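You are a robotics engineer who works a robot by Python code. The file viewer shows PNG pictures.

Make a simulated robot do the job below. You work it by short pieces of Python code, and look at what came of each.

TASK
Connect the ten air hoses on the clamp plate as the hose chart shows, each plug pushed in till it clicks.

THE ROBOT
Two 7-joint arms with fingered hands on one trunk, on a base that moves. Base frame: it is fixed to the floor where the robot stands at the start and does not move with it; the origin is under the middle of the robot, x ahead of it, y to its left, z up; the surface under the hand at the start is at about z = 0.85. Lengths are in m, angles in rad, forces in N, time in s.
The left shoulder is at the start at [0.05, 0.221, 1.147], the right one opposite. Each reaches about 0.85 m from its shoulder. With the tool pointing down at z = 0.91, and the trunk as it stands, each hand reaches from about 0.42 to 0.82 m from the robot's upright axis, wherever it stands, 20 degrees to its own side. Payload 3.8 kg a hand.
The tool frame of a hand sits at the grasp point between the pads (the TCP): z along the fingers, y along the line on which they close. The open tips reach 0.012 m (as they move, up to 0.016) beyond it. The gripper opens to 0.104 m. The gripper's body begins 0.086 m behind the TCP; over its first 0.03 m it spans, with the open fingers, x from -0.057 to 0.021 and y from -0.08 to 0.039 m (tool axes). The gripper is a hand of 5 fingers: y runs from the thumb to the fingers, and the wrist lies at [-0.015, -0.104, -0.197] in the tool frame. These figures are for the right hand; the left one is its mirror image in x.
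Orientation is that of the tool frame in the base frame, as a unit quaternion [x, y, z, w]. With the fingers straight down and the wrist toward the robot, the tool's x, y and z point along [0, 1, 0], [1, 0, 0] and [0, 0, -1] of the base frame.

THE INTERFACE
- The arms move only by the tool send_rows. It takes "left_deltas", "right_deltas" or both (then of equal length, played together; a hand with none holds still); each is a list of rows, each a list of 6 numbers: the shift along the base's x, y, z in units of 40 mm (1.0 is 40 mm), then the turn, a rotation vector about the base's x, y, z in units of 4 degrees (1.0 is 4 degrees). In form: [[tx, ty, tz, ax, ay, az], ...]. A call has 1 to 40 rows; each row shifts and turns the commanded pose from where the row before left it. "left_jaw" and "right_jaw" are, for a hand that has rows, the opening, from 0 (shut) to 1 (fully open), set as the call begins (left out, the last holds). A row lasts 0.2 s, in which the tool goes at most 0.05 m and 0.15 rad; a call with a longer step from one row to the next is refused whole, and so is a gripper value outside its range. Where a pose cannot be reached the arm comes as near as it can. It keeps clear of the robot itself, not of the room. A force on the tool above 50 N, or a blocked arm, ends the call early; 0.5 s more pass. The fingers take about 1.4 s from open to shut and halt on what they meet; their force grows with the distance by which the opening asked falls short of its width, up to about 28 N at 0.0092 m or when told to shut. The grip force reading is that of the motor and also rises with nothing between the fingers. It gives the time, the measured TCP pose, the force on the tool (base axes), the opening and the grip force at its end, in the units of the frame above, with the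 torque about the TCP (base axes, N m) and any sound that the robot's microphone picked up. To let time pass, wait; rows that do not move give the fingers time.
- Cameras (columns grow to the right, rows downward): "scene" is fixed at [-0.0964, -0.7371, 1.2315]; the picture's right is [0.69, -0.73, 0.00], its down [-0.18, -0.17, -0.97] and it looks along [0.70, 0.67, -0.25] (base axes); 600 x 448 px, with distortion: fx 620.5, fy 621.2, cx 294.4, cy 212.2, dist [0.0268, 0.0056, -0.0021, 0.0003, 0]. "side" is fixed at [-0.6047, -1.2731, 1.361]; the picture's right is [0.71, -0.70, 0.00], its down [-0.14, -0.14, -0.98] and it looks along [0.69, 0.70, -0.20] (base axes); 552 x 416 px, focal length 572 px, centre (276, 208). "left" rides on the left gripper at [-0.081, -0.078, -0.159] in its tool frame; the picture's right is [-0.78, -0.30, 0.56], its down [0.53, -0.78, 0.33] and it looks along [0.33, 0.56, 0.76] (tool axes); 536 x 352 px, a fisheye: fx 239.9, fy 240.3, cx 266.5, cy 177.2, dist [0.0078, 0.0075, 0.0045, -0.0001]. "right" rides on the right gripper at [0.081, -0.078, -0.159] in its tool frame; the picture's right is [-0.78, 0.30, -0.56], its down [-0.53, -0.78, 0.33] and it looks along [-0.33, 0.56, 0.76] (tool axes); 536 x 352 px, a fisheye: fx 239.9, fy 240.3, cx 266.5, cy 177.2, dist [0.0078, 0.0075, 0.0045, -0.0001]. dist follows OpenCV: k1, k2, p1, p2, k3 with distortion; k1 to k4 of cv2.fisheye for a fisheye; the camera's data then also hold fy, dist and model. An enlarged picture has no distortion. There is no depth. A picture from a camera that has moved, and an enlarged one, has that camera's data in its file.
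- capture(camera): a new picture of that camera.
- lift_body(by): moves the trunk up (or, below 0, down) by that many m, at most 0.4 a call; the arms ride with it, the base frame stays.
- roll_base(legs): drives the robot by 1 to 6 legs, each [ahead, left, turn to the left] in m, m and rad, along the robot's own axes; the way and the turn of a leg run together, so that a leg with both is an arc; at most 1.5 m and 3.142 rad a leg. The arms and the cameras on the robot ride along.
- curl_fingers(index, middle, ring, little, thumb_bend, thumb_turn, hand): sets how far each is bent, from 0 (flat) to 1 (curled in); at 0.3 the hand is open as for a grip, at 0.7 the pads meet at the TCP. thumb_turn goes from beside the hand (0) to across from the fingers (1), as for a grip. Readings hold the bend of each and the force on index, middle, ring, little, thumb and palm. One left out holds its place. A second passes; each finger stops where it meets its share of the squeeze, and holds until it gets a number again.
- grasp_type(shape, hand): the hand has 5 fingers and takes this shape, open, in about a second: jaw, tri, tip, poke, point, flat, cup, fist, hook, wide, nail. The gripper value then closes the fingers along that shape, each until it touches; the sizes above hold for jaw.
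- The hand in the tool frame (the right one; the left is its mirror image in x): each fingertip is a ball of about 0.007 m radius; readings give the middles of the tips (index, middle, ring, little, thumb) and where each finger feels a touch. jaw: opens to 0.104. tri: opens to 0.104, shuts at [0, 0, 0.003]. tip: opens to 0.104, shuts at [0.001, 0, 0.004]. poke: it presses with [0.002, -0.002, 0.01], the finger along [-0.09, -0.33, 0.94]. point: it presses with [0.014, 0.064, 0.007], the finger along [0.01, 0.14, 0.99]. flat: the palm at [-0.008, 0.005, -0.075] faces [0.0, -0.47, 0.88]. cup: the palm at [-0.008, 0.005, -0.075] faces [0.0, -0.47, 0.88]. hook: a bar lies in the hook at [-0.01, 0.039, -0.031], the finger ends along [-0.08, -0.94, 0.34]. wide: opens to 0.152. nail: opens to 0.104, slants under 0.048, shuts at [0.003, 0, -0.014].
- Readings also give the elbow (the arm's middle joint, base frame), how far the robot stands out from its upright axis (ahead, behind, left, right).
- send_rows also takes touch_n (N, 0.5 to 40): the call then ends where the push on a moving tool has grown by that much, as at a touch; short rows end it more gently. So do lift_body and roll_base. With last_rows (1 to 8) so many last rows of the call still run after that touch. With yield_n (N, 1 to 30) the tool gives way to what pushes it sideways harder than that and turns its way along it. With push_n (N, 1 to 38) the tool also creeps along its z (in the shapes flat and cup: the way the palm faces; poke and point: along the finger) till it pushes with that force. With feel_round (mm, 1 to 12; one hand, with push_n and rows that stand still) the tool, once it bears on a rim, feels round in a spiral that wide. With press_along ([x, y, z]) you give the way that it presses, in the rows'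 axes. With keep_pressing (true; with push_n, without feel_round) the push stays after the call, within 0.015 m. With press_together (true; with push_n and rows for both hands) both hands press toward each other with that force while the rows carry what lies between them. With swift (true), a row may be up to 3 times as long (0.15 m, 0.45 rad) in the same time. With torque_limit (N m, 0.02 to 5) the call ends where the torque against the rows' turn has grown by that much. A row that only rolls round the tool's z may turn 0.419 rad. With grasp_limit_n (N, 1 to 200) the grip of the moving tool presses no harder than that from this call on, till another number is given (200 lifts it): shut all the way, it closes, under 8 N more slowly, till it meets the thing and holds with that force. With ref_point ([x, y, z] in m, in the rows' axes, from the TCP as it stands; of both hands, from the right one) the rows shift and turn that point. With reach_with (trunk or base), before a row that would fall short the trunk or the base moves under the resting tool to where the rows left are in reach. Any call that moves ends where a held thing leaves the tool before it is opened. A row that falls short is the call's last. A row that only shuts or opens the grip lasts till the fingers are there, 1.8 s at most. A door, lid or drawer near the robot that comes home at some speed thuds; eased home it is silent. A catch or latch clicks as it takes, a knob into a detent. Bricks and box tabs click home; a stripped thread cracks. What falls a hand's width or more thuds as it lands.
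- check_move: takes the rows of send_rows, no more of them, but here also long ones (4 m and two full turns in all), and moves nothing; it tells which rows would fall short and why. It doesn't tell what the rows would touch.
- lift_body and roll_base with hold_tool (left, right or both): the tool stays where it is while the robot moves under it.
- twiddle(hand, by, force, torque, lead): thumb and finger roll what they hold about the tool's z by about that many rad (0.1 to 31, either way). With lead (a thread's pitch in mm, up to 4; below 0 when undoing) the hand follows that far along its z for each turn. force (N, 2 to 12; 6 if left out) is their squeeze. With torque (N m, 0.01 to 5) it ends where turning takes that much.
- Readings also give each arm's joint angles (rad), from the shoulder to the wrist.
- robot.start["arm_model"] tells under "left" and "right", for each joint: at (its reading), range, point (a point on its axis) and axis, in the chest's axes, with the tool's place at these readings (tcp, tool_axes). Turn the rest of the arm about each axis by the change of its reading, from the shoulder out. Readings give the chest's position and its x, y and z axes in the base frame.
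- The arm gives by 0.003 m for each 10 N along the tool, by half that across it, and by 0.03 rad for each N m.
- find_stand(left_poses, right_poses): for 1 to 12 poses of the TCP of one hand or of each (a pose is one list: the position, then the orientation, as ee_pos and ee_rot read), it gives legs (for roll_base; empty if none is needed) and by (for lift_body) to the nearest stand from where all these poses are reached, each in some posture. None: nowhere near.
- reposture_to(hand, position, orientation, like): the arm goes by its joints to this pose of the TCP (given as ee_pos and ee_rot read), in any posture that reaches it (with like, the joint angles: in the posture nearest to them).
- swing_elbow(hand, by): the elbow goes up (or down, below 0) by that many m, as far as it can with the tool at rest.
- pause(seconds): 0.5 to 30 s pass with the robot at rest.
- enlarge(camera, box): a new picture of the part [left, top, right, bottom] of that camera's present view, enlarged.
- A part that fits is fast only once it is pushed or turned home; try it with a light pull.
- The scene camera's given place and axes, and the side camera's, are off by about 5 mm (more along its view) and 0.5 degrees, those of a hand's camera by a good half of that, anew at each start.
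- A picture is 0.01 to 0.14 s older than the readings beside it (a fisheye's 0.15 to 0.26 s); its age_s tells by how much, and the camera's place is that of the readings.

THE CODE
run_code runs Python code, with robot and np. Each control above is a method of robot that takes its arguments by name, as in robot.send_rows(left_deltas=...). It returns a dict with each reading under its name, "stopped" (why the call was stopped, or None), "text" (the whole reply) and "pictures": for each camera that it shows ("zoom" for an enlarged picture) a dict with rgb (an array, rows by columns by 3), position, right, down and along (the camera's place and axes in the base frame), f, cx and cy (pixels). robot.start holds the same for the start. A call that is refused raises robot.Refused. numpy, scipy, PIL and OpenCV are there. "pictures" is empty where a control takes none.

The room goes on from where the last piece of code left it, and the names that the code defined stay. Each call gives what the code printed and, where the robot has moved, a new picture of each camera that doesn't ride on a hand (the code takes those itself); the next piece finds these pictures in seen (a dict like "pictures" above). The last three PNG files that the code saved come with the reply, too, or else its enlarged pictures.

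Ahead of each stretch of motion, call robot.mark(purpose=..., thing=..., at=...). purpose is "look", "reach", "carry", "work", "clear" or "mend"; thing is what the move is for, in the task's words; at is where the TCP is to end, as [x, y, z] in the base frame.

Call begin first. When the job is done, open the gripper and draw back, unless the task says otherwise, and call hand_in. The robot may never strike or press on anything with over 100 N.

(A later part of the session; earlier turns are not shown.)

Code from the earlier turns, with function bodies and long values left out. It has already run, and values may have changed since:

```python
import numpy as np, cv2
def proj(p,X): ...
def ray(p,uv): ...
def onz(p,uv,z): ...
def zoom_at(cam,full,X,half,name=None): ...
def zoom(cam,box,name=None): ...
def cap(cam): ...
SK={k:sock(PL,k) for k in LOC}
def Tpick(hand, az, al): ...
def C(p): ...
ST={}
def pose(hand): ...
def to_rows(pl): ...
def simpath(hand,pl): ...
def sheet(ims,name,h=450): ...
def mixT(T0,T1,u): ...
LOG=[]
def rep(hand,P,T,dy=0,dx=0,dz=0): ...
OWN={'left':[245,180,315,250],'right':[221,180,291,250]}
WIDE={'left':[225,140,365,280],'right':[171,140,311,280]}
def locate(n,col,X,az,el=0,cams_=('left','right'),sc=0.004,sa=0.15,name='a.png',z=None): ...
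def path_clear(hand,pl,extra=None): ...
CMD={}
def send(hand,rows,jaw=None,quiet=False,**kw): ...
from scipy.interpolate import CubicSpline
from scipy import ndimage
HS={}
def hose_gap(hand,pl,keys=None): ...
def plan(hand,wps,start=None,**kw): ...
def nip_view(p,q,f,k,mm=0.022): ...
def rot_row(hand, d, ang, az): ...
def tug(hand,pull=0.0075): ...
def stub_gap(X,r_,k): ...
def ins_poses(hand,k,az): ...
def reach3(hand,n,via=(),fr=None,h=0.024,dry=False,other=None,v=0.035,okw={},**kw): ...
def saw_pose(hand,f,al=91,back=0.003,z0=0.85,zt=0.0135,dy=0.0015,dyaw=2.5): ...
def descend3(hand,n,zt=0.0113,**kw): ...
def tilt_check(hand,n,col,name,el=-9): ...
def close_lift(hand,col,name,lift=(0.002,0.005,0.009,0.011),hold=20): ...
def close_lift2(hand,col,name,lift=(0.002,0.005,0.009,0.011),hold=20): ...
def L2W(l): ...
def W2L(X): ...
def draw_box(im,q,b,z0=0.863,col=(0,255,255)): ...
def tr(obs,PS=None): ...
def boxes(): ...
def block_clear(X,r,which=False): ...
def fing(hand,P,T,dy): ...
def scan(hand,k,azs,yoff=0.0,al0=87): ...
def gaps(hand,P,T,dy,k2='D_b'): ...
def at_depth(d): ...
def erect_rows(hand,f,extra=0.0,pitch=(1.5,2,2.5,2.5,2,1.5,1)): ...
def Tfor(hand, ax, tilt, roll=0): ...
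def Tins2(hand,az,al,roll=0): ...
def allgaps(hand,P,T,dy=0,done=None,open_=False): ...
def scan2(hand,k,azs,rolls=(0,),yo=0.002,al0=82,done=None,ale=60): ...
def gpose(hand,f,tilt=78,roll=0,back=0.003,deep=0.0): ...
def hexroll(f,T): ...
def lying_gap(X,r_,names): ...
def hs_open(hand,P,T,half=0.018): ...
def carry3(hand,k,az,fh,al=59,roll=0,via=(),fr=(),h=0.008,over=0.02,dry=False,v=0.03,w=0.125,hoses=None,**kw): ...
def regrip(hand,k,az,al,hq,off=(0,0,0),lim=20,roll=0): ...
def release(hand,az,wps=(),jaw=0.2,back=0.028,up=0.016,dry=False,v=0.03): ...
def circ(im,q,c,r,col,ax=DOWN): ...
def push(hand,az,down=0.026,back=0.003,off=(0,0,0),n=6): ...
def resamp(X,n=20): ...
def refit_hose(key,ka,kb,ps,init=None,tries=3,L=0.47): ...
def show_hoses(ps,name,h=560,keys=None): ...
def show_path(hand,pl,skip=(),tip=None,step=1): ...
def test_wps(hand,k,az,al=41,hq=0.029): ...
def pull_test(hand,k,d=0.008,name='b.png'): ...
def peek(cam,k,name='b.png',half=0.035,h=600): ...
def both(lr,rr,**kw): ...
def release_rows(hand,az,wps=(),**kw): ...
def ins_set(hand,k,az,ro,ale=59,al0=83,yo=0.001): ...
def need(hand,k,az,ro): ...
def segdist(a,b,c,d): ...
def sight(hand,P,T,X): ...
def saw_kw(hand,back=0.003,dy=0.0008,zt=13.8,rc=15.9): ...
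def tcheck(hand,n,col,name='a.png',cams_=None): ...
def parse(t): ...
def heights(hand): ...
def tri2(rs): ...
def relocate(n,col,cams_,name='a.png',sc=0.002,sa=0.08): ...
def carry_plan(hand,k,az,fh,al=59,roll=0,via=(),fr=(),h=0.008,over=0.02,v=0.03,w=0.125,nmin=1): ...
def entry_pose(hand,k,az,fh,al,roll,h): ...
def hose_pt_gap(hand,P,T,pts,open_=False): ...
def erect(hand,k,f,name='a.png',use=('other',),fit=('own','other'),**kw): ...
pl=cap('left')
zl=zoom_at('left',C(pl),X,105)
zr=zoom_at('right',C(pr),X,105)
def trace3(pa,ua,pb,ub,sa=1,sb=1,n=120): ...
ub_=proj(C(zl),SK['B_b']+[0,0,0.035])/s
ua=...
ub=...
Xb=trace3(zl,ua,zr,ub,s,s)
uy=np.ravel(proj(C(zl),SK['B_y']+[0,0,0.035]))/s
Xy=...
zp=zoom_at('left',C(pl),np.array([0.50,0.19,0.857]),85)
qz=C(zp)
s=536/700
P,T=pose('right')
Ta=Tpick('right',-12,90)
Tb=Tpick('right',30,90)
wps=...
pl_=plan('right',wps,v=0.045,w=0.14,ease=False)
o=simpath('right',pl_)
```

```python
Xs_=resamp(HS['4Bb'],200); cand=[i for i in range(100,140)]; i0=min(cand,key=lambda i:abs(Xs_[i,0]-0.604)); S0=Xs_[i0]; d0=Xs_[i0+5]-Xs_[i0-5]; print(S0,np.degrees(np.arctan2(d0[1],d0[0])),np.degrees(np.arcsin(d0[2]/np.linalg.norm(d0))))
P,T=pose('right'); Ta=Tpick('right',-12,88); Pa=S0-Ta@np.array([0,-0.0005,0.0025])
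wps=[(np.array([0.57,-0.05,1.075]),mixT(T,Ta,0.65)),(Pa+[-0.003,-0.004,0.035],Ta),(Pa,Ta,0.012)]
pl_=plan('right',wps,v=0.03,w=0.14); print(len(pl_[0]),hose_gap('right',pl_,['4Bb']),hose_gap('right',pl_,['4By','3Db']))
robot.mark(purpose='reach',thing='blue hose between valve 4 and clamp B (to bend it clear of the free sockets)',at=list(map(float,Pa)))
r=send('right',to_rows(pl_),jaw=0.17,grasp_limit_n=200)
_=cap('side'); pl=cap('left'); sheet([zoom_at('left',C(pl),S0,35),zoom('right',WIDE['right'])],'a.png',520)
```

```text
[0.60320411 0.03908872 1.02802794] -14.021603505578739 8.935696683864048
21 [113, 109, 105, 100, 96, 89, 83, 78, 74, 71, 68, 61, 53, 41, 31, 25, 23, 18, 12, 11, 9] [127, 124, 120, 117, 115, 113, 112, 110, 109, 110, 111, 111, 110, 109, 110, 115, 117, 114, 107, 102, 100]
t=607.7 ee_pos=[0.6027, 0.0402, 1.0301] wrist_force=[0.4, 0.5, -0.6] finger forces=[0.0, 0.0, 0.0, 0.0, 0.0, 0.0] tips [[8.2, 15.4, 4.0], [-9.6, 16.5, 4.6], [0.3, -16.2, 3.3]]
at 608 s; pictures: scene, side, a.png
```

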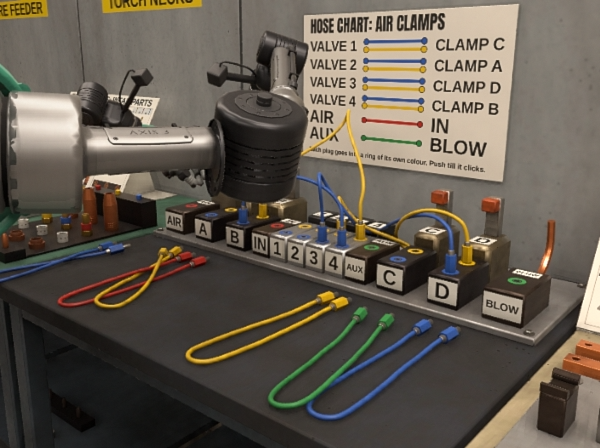

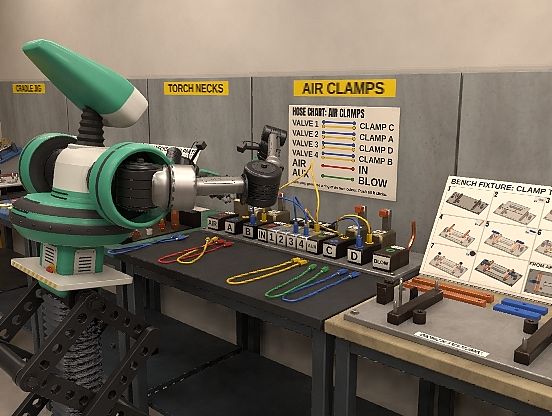

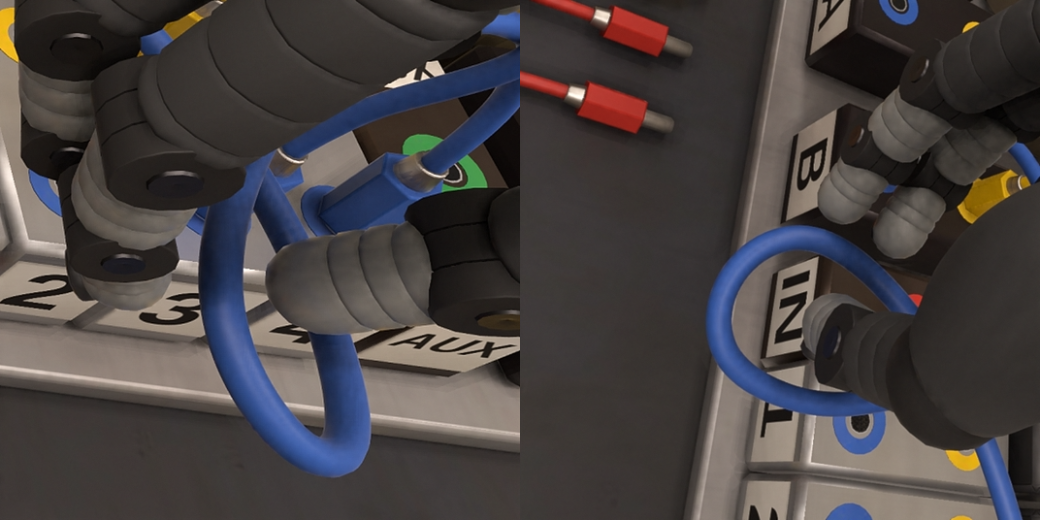

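```python
r=send('right',[[0]*6]*3,jaw=0,grasp_limit_n=8); print(r.get('right_touch'))
if ST['right_finger forces'][4]>1.5:
    P,T=pose('right'); T2=Tpick('right',-12,96)
    plR=plan('right',[(np.array([0.58,0.03,0.98]),mixT(T,T2,0.5)),(np.array([0.578,0.018,0.905]),T2)],v=0.016)
    TL=Tins2('left',-62,45,0); plL=plan('left',[(np.array([0.575,0.30,0.995]),TL)],v=0.02)
    robot.mark(purpose='work',thing='blue hose between valve 4 and clamp B (to bend it clear of the free sockets)',at=[0.578,0.018,0.905])
    r=both(to_rows(plL),to_rows(plR),touch_n=6) if False else both(to_rows(plL),to_rows(plR))
S1=cap('scene'); pl=cap('left'); pr=cap('right'); sheet([zoom_at('left',C(pl),np.array([0.64,0.02,0.95]),70),pr],'a.png',500)
```

```text
t=609.5 ee_pos=[0.6026, 0.04, 1.0304] wrist_force=[-0.8, 0.6, 0.6] finger forces=[0.1, 0.0, 0.1, 0.0, 0.1, 0.1] tips [[9.4, 3.0, 3.4], [-7.6, 6.0, 5.7], [-0.1, -11.9, 4.1]] 
None
at 609 s; pictures: scene, side, a.png
```

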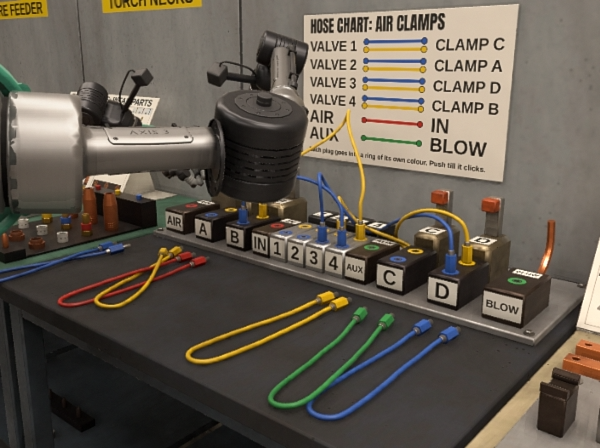

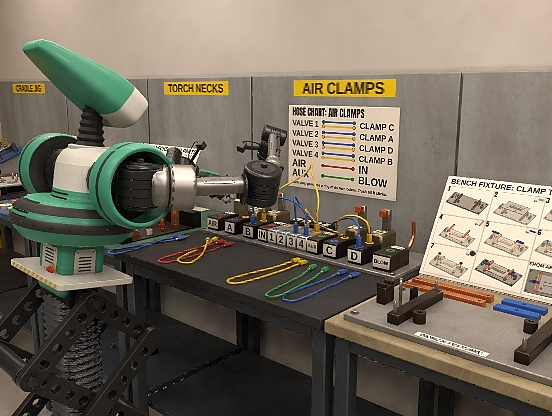

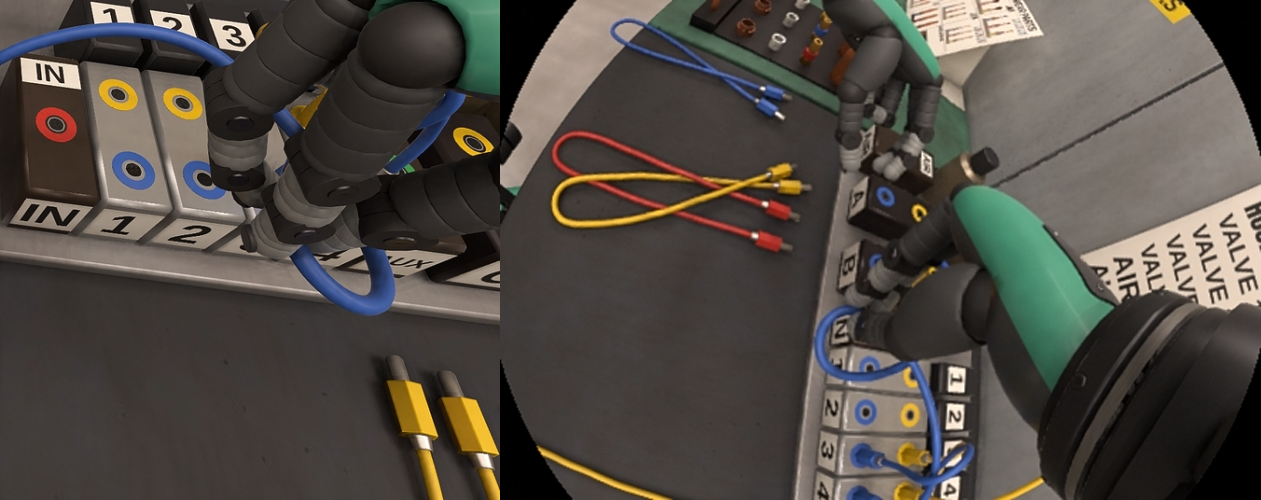

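```python
print(LOG[-1][-900:])
zl=zoom_at('left',C(pl),S0,28); zr=zoom('right',OWN['right']); sheet([zl,zr,zoom_at('scene',C(S1),S0,37)],'a.png',440)
```

```text
ht_ee_rot: [0.105, 0.994, -0.003, 0.019]
right_wrist_force: [-0.8, 0.6, 0.6]
right_mean force: [-0.23, 0.04, 0.17]
right_ft_torque: [0.02, 0.0, -0.02]
right_finger_gap: 0.0001
right_grip_force: 8.4
right_shape: tri
right_bend: [0.68, 0.69, 0.98, 0.99, 0.7, 1.0]
right_finger forces: [0.1, 0.0, 0.1, 0.0, 0.1, 0.1]
right_fingertips: [[0.0094, 0.003, 0.0034], [-0.0076, 0.006, 0.0057], [-0.0256, -0.0071, -0.0595], [-0.036, -0.0074, -0.0662], [-0.0001, -0.0119, 0.0041]]
right_joint angles: [1.627, 0.466, -1.19, 1.286, 1.712, -1.311, -0.583]
right_elbow: [0.3424, -0.2667, 1.1327]
right joints allow a turn about the tool's z of: [3.142, -0.873]
trunk travel left (down, up): [-0.225, 0.232]
robot x, y, heading: [0.017, 0.0619, -0.001]
stands out: [0.646, 0.341, 0.518, 0.406]
chest position: [0.0304, 0.0628, 1.1514]
chest axes: [[0.99, 0.0028, -0.1411], [-0.0028, 1.0, 0.0], [0.1411, 0.0004, 0.99]]
at 609 s; pictures: a.png
```

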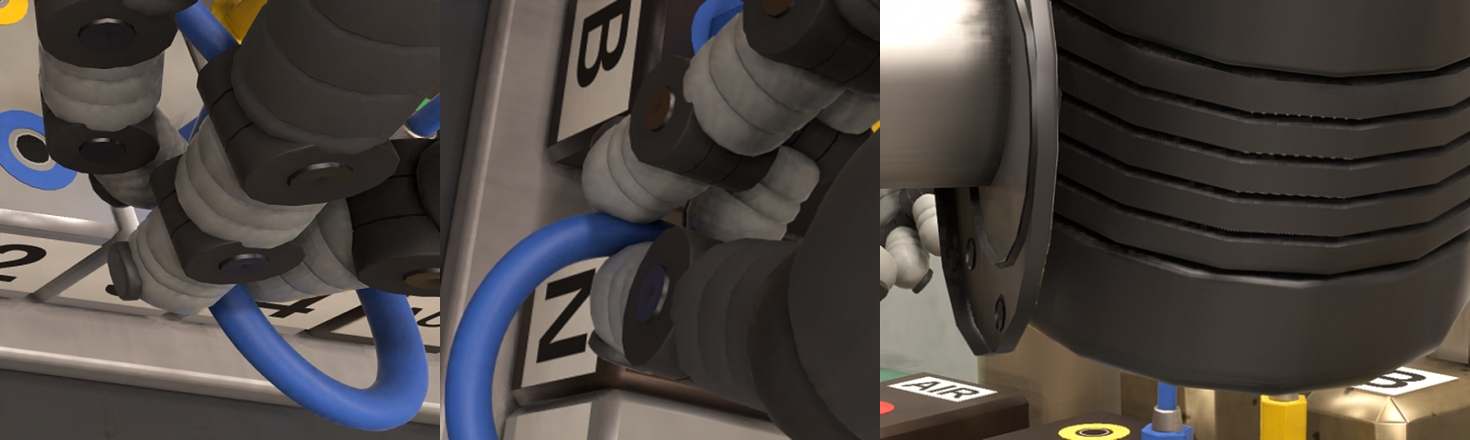

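```python
P,T=pose('right'); T2=Tpick('right',-12,96)
plR=plan('right',[(np.array([0.589,0.036,0.985]),mixT(T,T2,0.5)),(np.array([0.583,0.028,0.94]),T2),(np.array([0.588,0.025,0.895]),T2)],v=0.016)
TL=Tins2('left',-62,45,0); plL=plan('left',[(np.array([0.575,0.30,0.995]),TL)],v=0.02)
print(path_clear('right',plR))
robot.mark(purpose='work',thing='blue hose between valve 4 and clamp B (to bend it clear of the free sockets)',at=[0.588,0.025,0.895])
r=both(to_rows(plL),to_rows(plR))
S1=cap('scene'); pl=cap('left'); pr=cap('right'); sheet([zoom_at('left',C(pl),np.array([0.64,0.02,0.95]),60),pr],'a.png',500)
```

```text
[123, 116, 107, 100, 89, 76, 62, 49, 36, 28, 26]
t=612.5 ee_pos=[0.5738, 0.2999, 0.9949] wrist_force=[-0.4, -0.7, 0.4] finger forces=[0.0, 0.0, 0.0, 0.1, 0.0, 0.1] tips [[-8.9, 16.1, 4.3], [8.3, 17.8, 3.7], [-0.4, -18.3, 3.1]] 
t=612.5 ee_pos=[0.5885, 0.0256, 0.8944] wrist_force=[1.5, -0.1, 1.7] finger forces=[0.0, 0.1, 0.0, 0.0, 0.1, 0.0] tips [[9.4, 3.0, 3.4], [-7.6, 6.0, 5.7], [-0.1, -11.9, 4.1]]
at 613 s; pictures: scene, side, a.png
```

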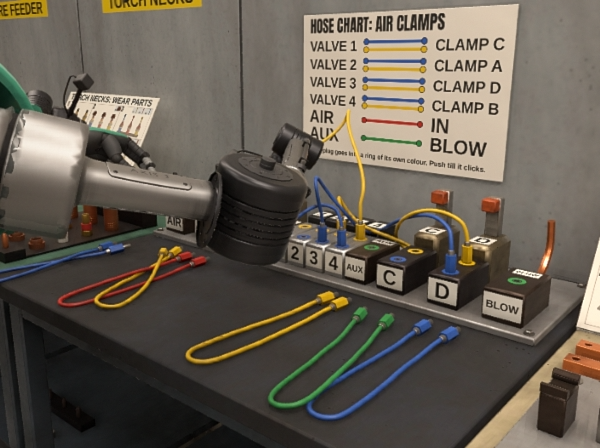

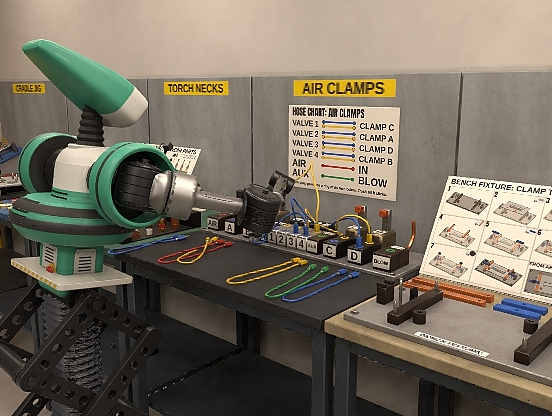

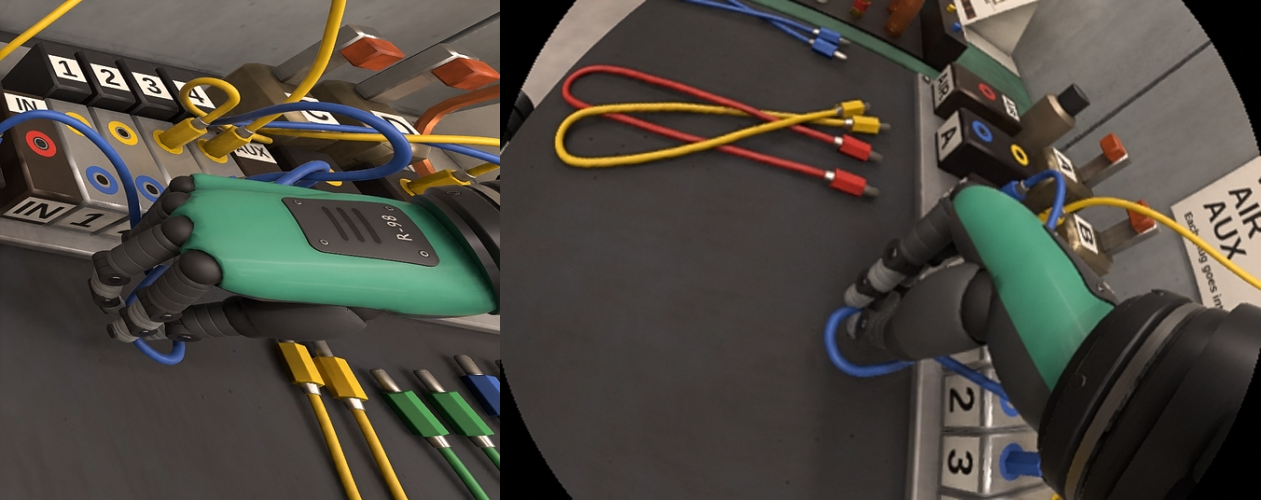

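```python
Xc=np.array([0.44,0.13,0.858]); zr=zoom_at('right',C(pr),Xc,95); zs=zoom_at('scene',C(S1),Xc,62); print(zr['rgb'].shape,zs['rgb'].shape)
sheet([zr],'a.png',800); sheet([zs],'b.png',800)
```

```text
(536, 536, 3) (447, 600, 3)
at 613 s; pictures: a.png, b.png
```

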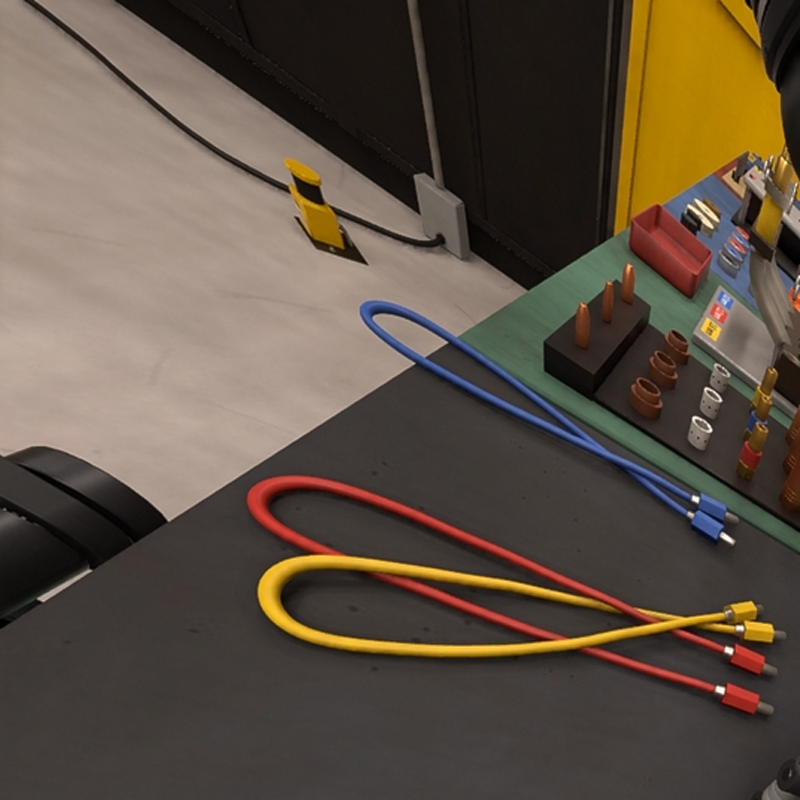

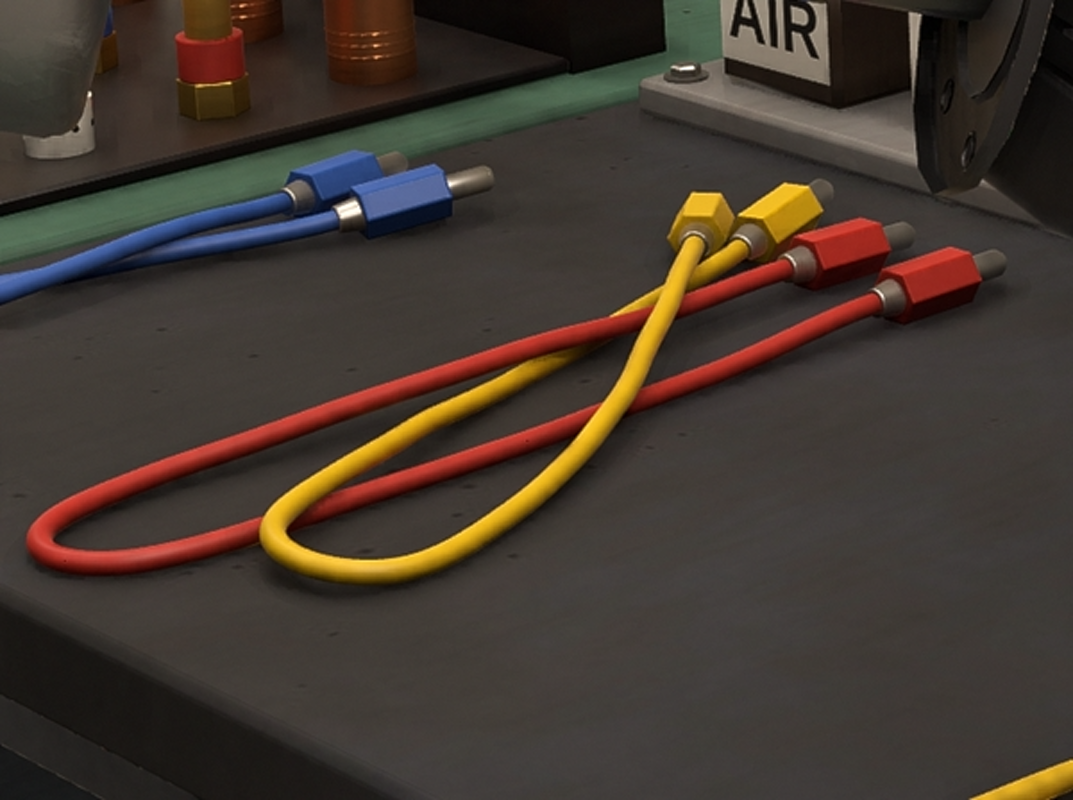

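```python
ua=[(724,617),(680,624),(620,634),(560,645),(480,651),(400,649),(340,641),(295,627),(268,598),(280,574),(320,563),(400,569),(480,581),(560,596)]
ub=[(692,248),(670,300),(640,365),(605,420),(555,477),(490,527),(430,560),(360,571),(300,560),(273,535),(295,503),(360,458),(430,420),(520,375)]
Xy2=trace3(zr,ua,zs,ub,536/800,447/800); R_=resamp(Xy2,24); d_=np.r_[0,np.cumsum(np.linalg.norm(np.diff(R_,axis=0),axis=1))]
for x,d in zip(R_,d_): print(np.round(x,4),round(d,3))
```

```text
len 0.391 mean miss 0.0004
[0.5453 0.2147 0.8536] 0.0
[0.5327 0.2044 0.8503] 0.017
[0.5218 0.1916 0.8519] 0.034
[0.5111 0.1785 0.8541] 0.051
[0.5003 0.1656 0.8562] 0.068
[0.4889 0.153  0.857 ] 0.084
[0.4769 0.1411 0.8564] 0.101
[0.4644 0.1297 0.8552] 0.118
[0.452  0.1181 0.855 ] 0.135
[0.4412 0.1054 0.8582] 0.152
[0.4294 0.0936 0.8606] 0.169
[0.4147 0.0853 0.8586] 0.186
[0.3993 0.0785 0.8567] 0.203
[0.3831 0.0741 0.8543] 0.22
[0.3664 0.0714 0.8539] 0.237
[0.351  0.0771 0.8555] 0.253
[0.3462 0.0929 0.857 ] 0.27
[0.3537 0.1073 0.8592] 0.286
[0.3687 0.1145 0.8623] 0.303
[0.3836 0.1224 0.8624] 0.32
[0.3978 0.1316 0.8605] 0.337
[0.4125 0.1399 0.8592] 0.354
[0.4277 0.1475 0.8581] 0.371
[0.4432 0.1498 0.8606] 0.387
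at 613 s; pictures: none, as the robot has not moved
```

```python
THING='yellow hose for valve 2 and clamp A'
H0=np.array([0.4885,0.150,0.8605]); Tb=Tpick('right',46,90); P,T=pose('right')
hov=H0+[0,0,0.030]
wps=[(P+[-0.012,0.004,0.05],T),(np.array([0.53,0.10,0.945]),mixT(T,Tb,0.6)),(hov+[0,0,0.015],Tb),(hov,Tb,0.014)]
pl_=plan('right',wps,v=0.03,w=0.13); rows=to_rows(pl_); o=simpath('right',pl_); print(len(rows),np.round(o[-1][0],2),max(x[1] for x in o),path_clear('right',pl_))
robot.mark(purpose='reach',thing=THING,at=list(map(float,H0+[0,0,0.002])))
r=send('right',rows,jaw=0.12,grasp_limit_n=200)
S1=cap('scene'); D1=cap('side'); pl=cap('left'); pr=cap('right')
zr=zoom_at('right',C(pr),H0,45); zl=zoom_at('left',C(pl),H0,40)
sheet([zr,zl,zoom_at('left',C(pl),np.array([0.64,0.02,0.95]),60)],'a.png',460)
```

```text
13 [ 1.43  0.09 -1.29  1.06  1.84 -1.56 -1.43] 0.000134023469932551 [31, 48, 66, 76, 84, 85, 84, 79, 68, 56, 44, 34, 30]
t=615.5 ee_pos=[0.4876, 0.1495, 0.89] wrist_force=[-0.4, 0.6, -0.2] finger forces=[0.0, 0.1, 0.0, 0.0, 0.0, 0.0] tips [[9.0, 13.3, 5.5], [-8.5, 14.4, 4.5], [-0.1, -14.1, 3.2]]
at 615 s; pictures: scene, side, a.png
```

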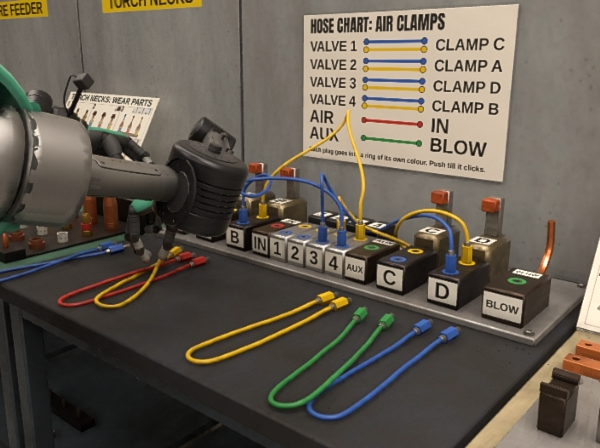

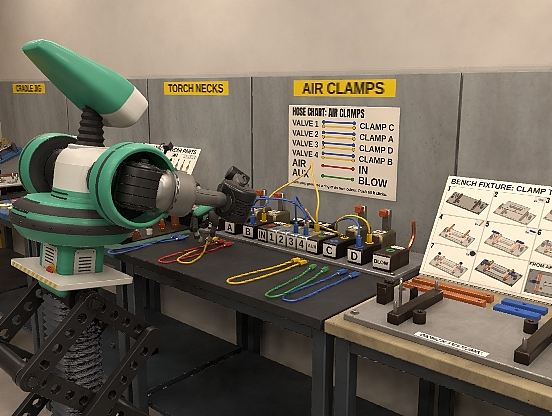

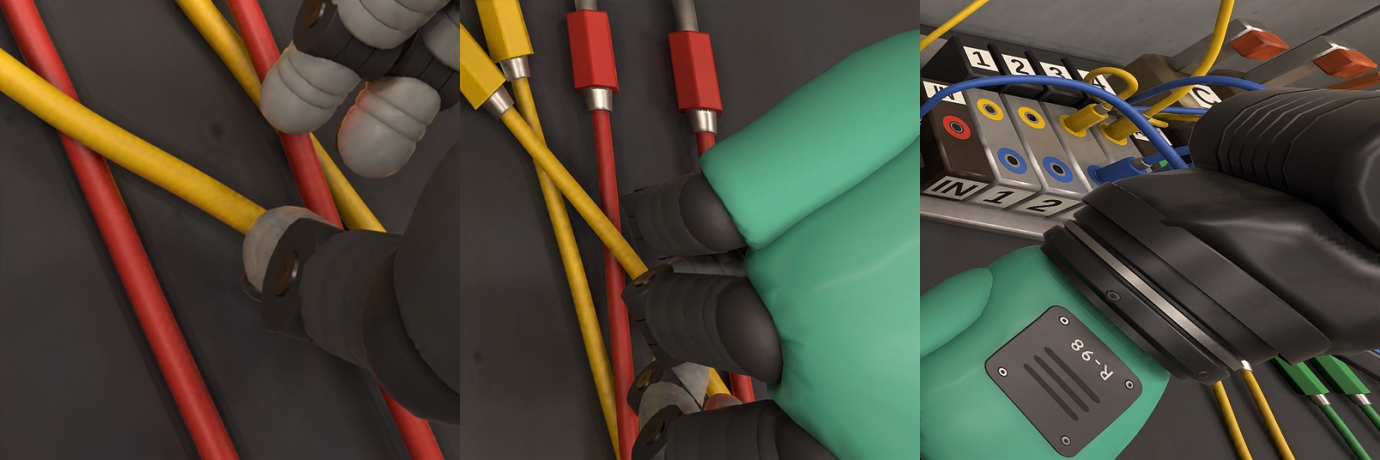

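```python
q=C(zr); s=zr['rgb'].shape[0]/460; P,T=pose('right')
for nm,u,z in[('y',(130,143),0.8605),('y',(200,188),0.8605),('y',(250,217),0.8605),('rR',(110,220),0.854),('rR',(190,400),0.854),('rL',(290,130),0.856),('rL',(320,200),0.856),('rL',(410,420),0.856)]:
    X=onz(q,np.array(u)*s,z); print(nm,np.round(X,4),np.round(T.T@(X-P)*1000,1))
```

```text
y [0.4687 0.1325 0.8605] [25.1  1.7 29.8]
y [0.4803 0.1433 0.8605] [ 9.2  0.8 29.6]
y [0.4885 0.1515 0.8605] [-2.4  0.7 29.5]
rR [0.4805 0.1273 0.854 ] [ 20.6 -10.4  36.2]
rR [0.5155 0.1316 0.854 ] [ -6.9 -32.6  35.9]
rL [0.4744 0.1698 0.856 ] [-5.7 23.5 34. ]
rL [0.4898 0.1711 0.856 ] [-17.4  13.4  33.9]
rL [0.5365 0.1742 0.856 ] [-52.1 -18.   33.4]
at 615 s; pictures: none, as the robot has not moved
```

```python
Pg=P+T@np.array([0.005,0.0009,0]); Pg[2]=0.8632
r=send('right',to_rows(plan('right',[(Pg+[0,0,0.012],Tb),(Pg,Tb,0.005)],v=0.012)),jaw=0.08); ST['right_touch']=r.get('right_touch'); heights('right')
_=cap('side'); sheet([zoom('right',OWN['right']),zoom_at('scene',C(S1),H0,37)],'a.png',460)
```

```text
t=616.8 ee_pos=[0.4842, 0.1458, 0.8657] wrist_force=[0.4, 0.3, 1.9] finger forces=[0.1, 0.0, 0.1, 0.0, 0.0, 0.1] tips [[9.2, 11.7, 4.4], [-9.4, 10.3, 3.9], [0.3, -11.7, 2.0]] 
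heights [11.3 11.8 70.8 13.7] touch None ring None [0.1, 0.0, 0.1, 0.0, 0.0, 0.1]
at 617 s; pictures: scene, side, a.png
```

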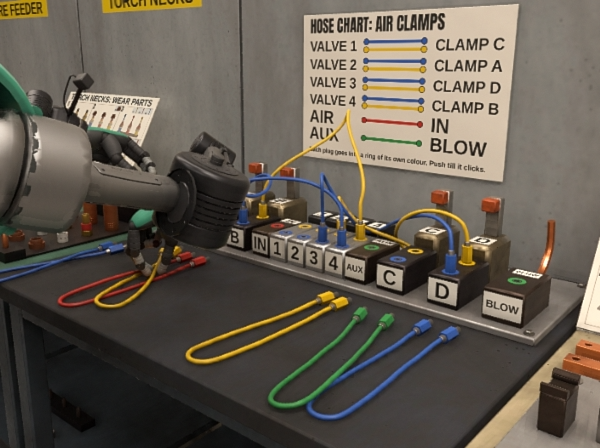

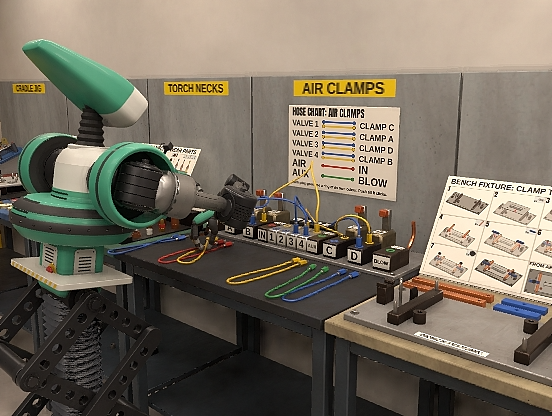

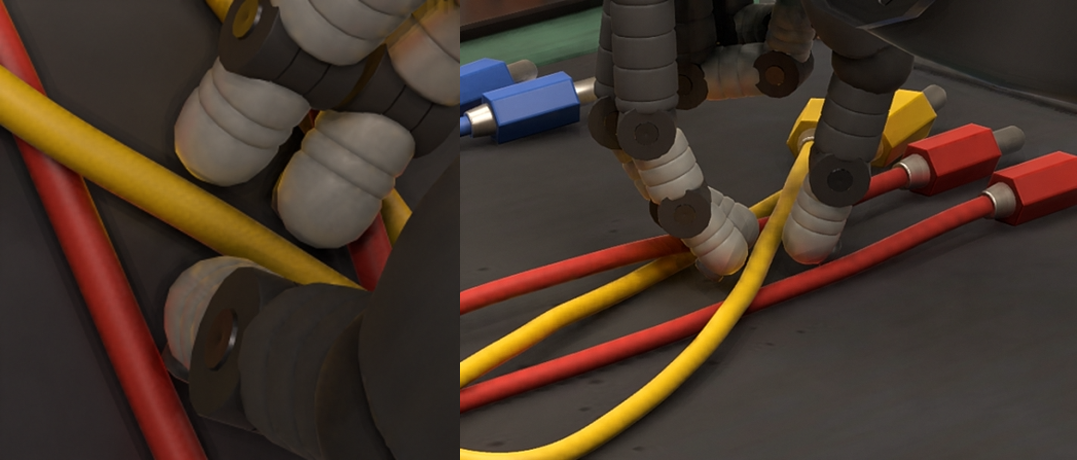

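```python
print(ST['right_ft_torque'],CMD['right'][0])
r=send('right',[[0,0,-0.0012/0.04,0,0,0]]*2); ST['right_touch']=r.get('right_touch'); heights('right'); print(ST['right_ft_torque'])
_=cap('side'); sheet([zoom('right',OWN['right']),zoom_at('scene',C(S1),H0,37)],'a.png',460)
```

```text
[0.0, -0.01, -0.03] [0.48347438 0.14653579 0.8632    ]
t=617.7 ee_pos=[0.4835, 0.1474, 0.8637] wrist_force=[-1.1, -1.0, 4.9] finger forces=[0.0, 0.1, 0.0, 0.0, 0.0, 0.0] tips [[9.2, 11.7, 4.4], [-8.9, 9.7, 2.6], [0.3, -11.7, 2.0]] 
heights [ 9.2 11.1 69.  11.7] touch None ring None [0.0, 0.1, 0.0, 0.0, 0.0, 0.0]
[0.09, 0.04, 0.01]
at 618 s; pictures: scene, side, a.png
```

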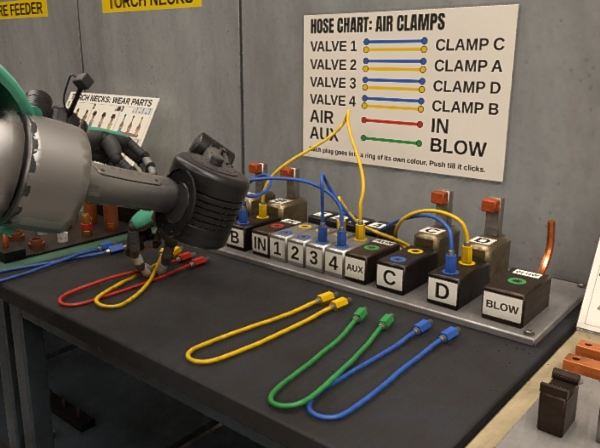

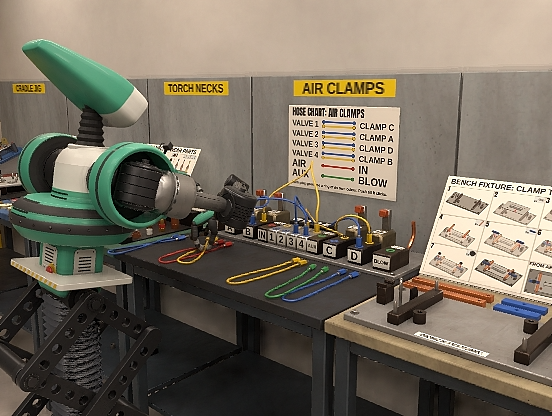

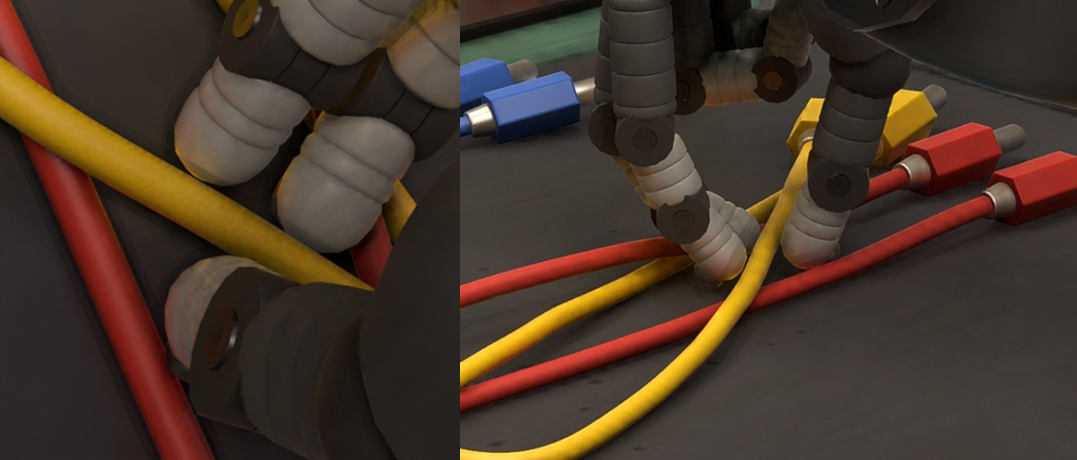

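```python
r=send('right',[[0]*6]*3,jaw=0,grasp_limit_n=12); ST['right_touch']=r.get('right_touch'); heights('right')
robot.mark(purpose='carry',thing=THING,at=[0.53,0.12,1.36])
r=send('right',[[0,0,d_/0.04,0,0,0] for d_ in (0.004,0.008,0.011,0.012)]); print(r.get('right_touch'))
S1=cap('scene'); sheet([zoom('right',OWN['right']),zoom_at('scene',C(S1),H0+[0,0,0.015],40)],'a.png',460)
```

```text
t=619.1 ee_pos=[0.4841, 0.1466, 0.8638] wrist_force=[1.7, -0.2, 3.7] finger forces=[0.0, 2.6, 0.0, 0.0, 0.1, 0.0] tips [[9.9, 6.0, 5.2], [-6.8, 5.3, 4.4], [-0.8, -11.4, 6.1]] 
heights [ 8.5  9.4 72.1  7.8] touch [None, 0.1, None, None, None] ring None [0.0, 2.6, 0.0, 0.0, 0.1, 0.0]
t=620.4 ee_pos=[0.4826, 0.1465, 0.8958] wrist_force=[-0.5, 0.5, 0.3] finger forces=[0.0, 0.0, 0.0, 0.0, 0.0, 0.1] tips [[9.0, 5.4, 5.6], [-8.9, 5.8, 6.3], [-0.1, -10.3, 3.7]] 
None
at 620 s; pictures: scene, side, a.png
```

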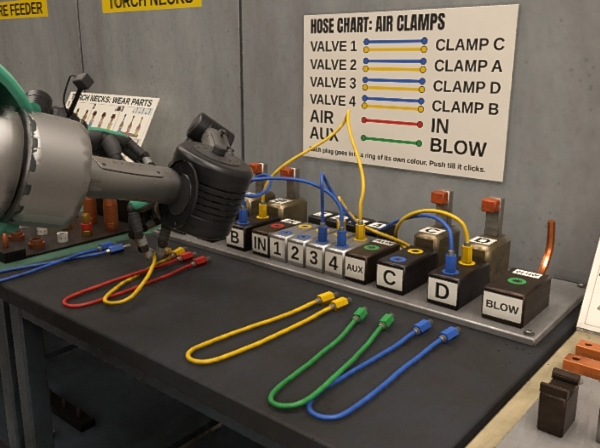

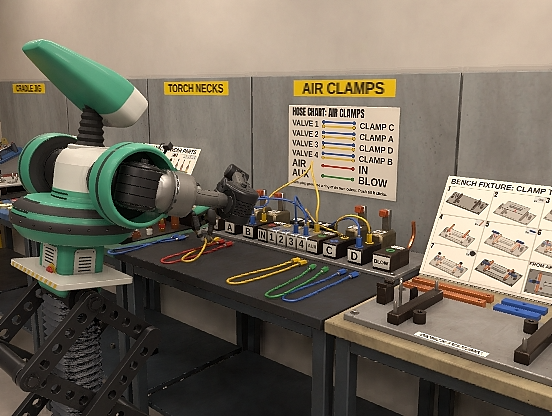

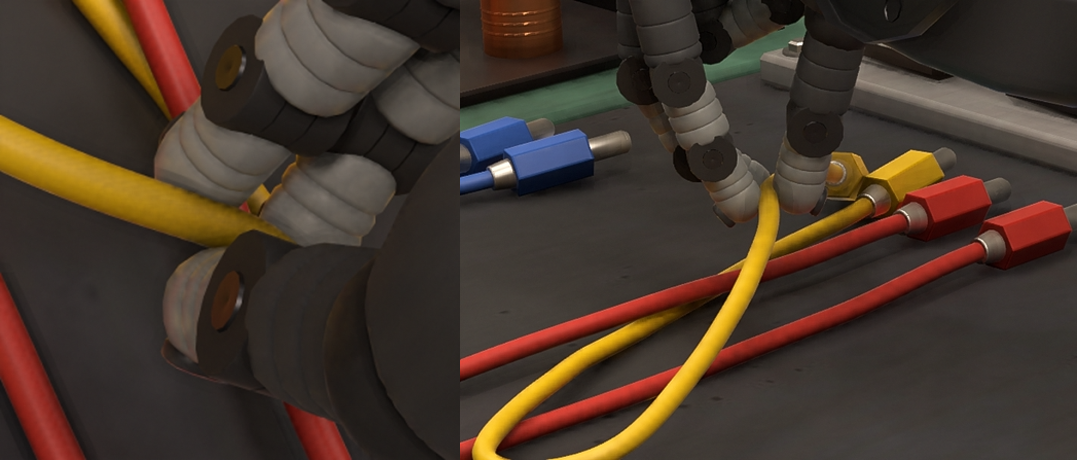

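```python
Tt=Tins2('right',60,72,0)
wps=[(np.array([0.465,0.13,0.99]),Tpick('right',5,92)),(np.array([0.455,0.11,1.12]),Tpick('right',-60,110)),(np.array([0.47,0.09,1.25]),Tpick('right',-110,145),0.022),(np.array([0.53,0.095,1.335]),Tt,0.016)]
pl_=plan('right',wps,v=0.03,w=0.14,blend=0.05); rows=to_rows(pl_); o=simpath('right',pl_); print(len(rows),np.round(o[-1][0],2),max(x[1] for x in o))
cm=robot.check_move(right_deltas=rows)['text']; print(cm[:200])
if 'every row' in cm:
    r=send('right',rows,jaw=0,grasp_limit_n=14)
    S1=cap('scene'); D1=cap('side'); pr=cap('right'); pl=cap('left')
    sheet([pl,pr],'a.png',450)
```

```text
30 [ 1.91  0.59 -1.02  2.    0.87 -1.38  2.36] 0.00013596365836285792
every row is in reach
right fingertips at the last pose, as now bent (base frame): [[0.54, 0.098, 1.343], [0.538, 0.094, 1.325], [0.492, 0.036, 1.333], [0.487, 0.03, 1.323], [0.525, 0.103, 1.335]]
t=626.8 ee_pos=[0.5322, 0.0963, 1.3347] wrist_force=[-0.6, 0.1, -0.6] finger forces=[0.0, 0.0, 0.1, 0.1, 0.0, 0.1] tips [[10.1, 4.8, 4.5], [-6.1, 5.6, 6.6], [-0.1, -10.3, 3.7]]
at 627 s; pictures: scene, side, a.png
```

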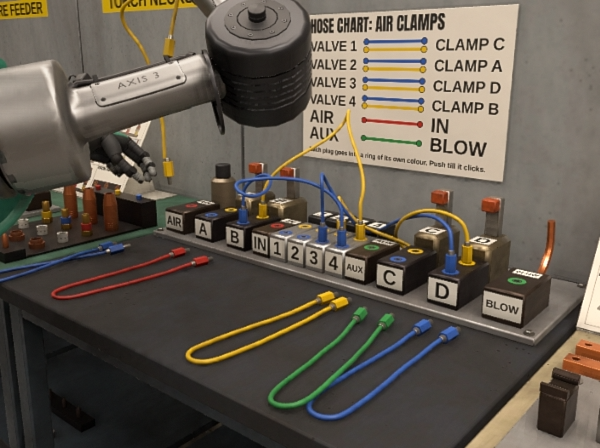

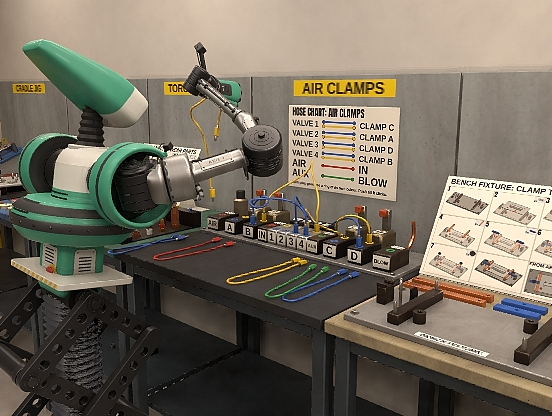

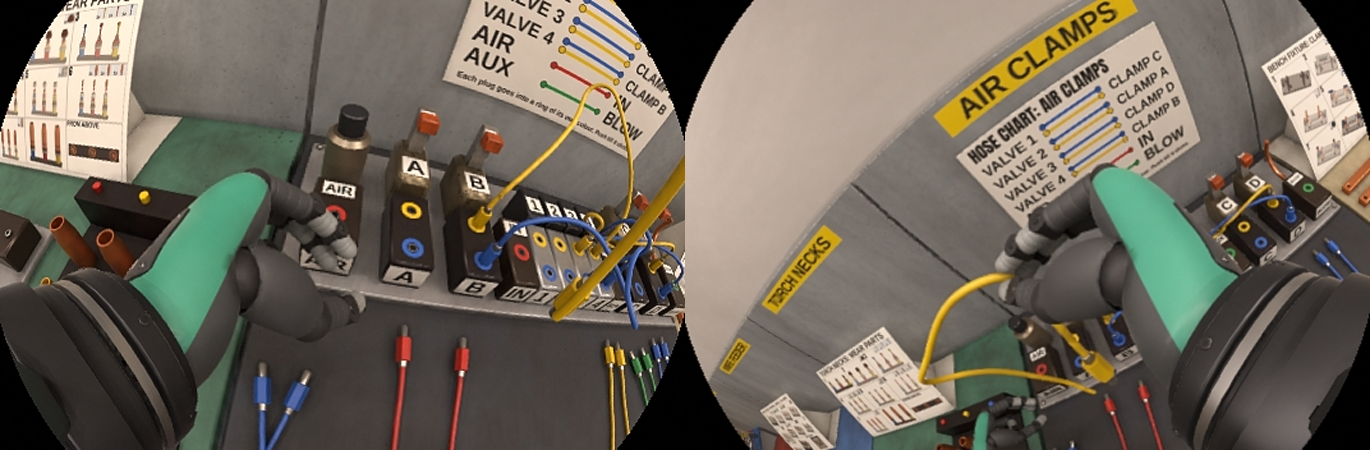

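```python
cs,cl=C(S1),C(pl)
X,e=tri2([ray(cs,[168,168]),ray(cl,[567*352/450,303*352/450])]); print(X,e)
f=locate('y2b','y',X,0,el=-85,cams_=('left','scene','side'),sc=0.008,sa=0.25,name='a.png')
def flats_options(hand,f,tilt=78,lo=-120,hi=-15):
    out=[]
    for roll in np.arange(-180,180,1.0):
        Pg,Tg=gpose(hand,f,tilt,roll); z=Tg[:,2]; azh=np.degrees(np.arctan2(z[1],z[0])); hr=hexroll(f,Tg)
        if lo<azh<hi and abs(hr)>29.4: out.append((float(roll),round(float(azh)),round(float(np.degrees(np.arccos(-z[2])))),rep(hand,Pg,Tg)))
    return out
for o_ in flats_options('left',f): print(o_)
```

```text
[0.54757893 0.16668371 1.03955522] [0.01193162472030052, 0.011931624720300557]
y2b [0.5704 0.1556 1.0277] az -78.8 el -77.6 roll -17 cost -70.8 
[(70.8, [0.0, 0.0, 0.0]), (70.8, [0.0, 0.0, -0.0]), (70.3, [0.0, 0.0, 0.0]), (70.1, [-0.1, -0.1, 0.0])]
(-174.0, -73, 90, ([0.42, 0.92, -0.48, 2.07, 0.63, -0.21, 1.91], 0.44, [0.15, 0.51, 0.97]))
at 630 s; pictures: a.png
```

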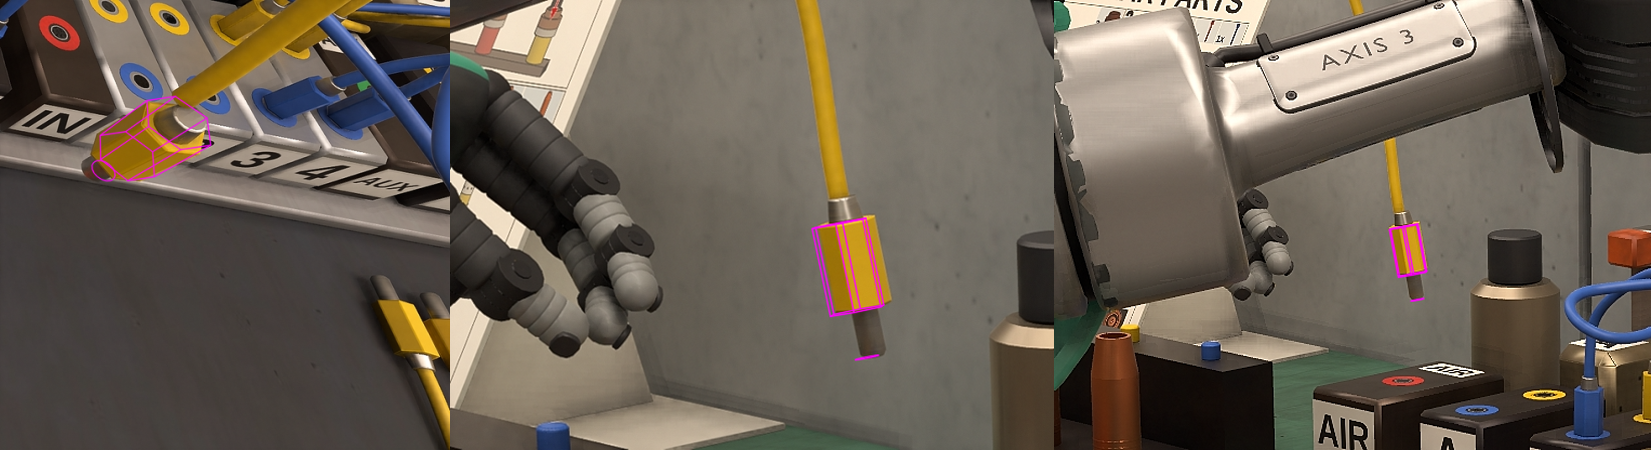

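```python
f=relocate('y2b','y',('left','scene','side'),sc=0.005,sa=0.15)
for o_ in flats_options('left',f,lo=-130,hi=0): print(o_)
```

```text
y2b [0.5612 0.1676 1.021 ] az -64.6 el -82.6 roll -12 cost -100.2 
[(100.2, [0.0, 0.0, 0.0]), (99.8, [0.0, 0.0, -0.0]), (99.4, [-0.0, -0.0, -0.0]), (97.8, [0.0, 0.0, 0.0])]
(-133.0, -19, 83, ([0.26, 0.14, -0.59, 2.24, -0.87, -1.28, 2.36], 0.28, [0.13, 0.31, 0.86]))
(167.0, -77, 85, ([0.61, 1.13, -0.71, 2.05, 0.82, -0.07, 1.81], 0.46, [0.15, 0.54, 1.03]))
at 633 s; pictures: a.png
```

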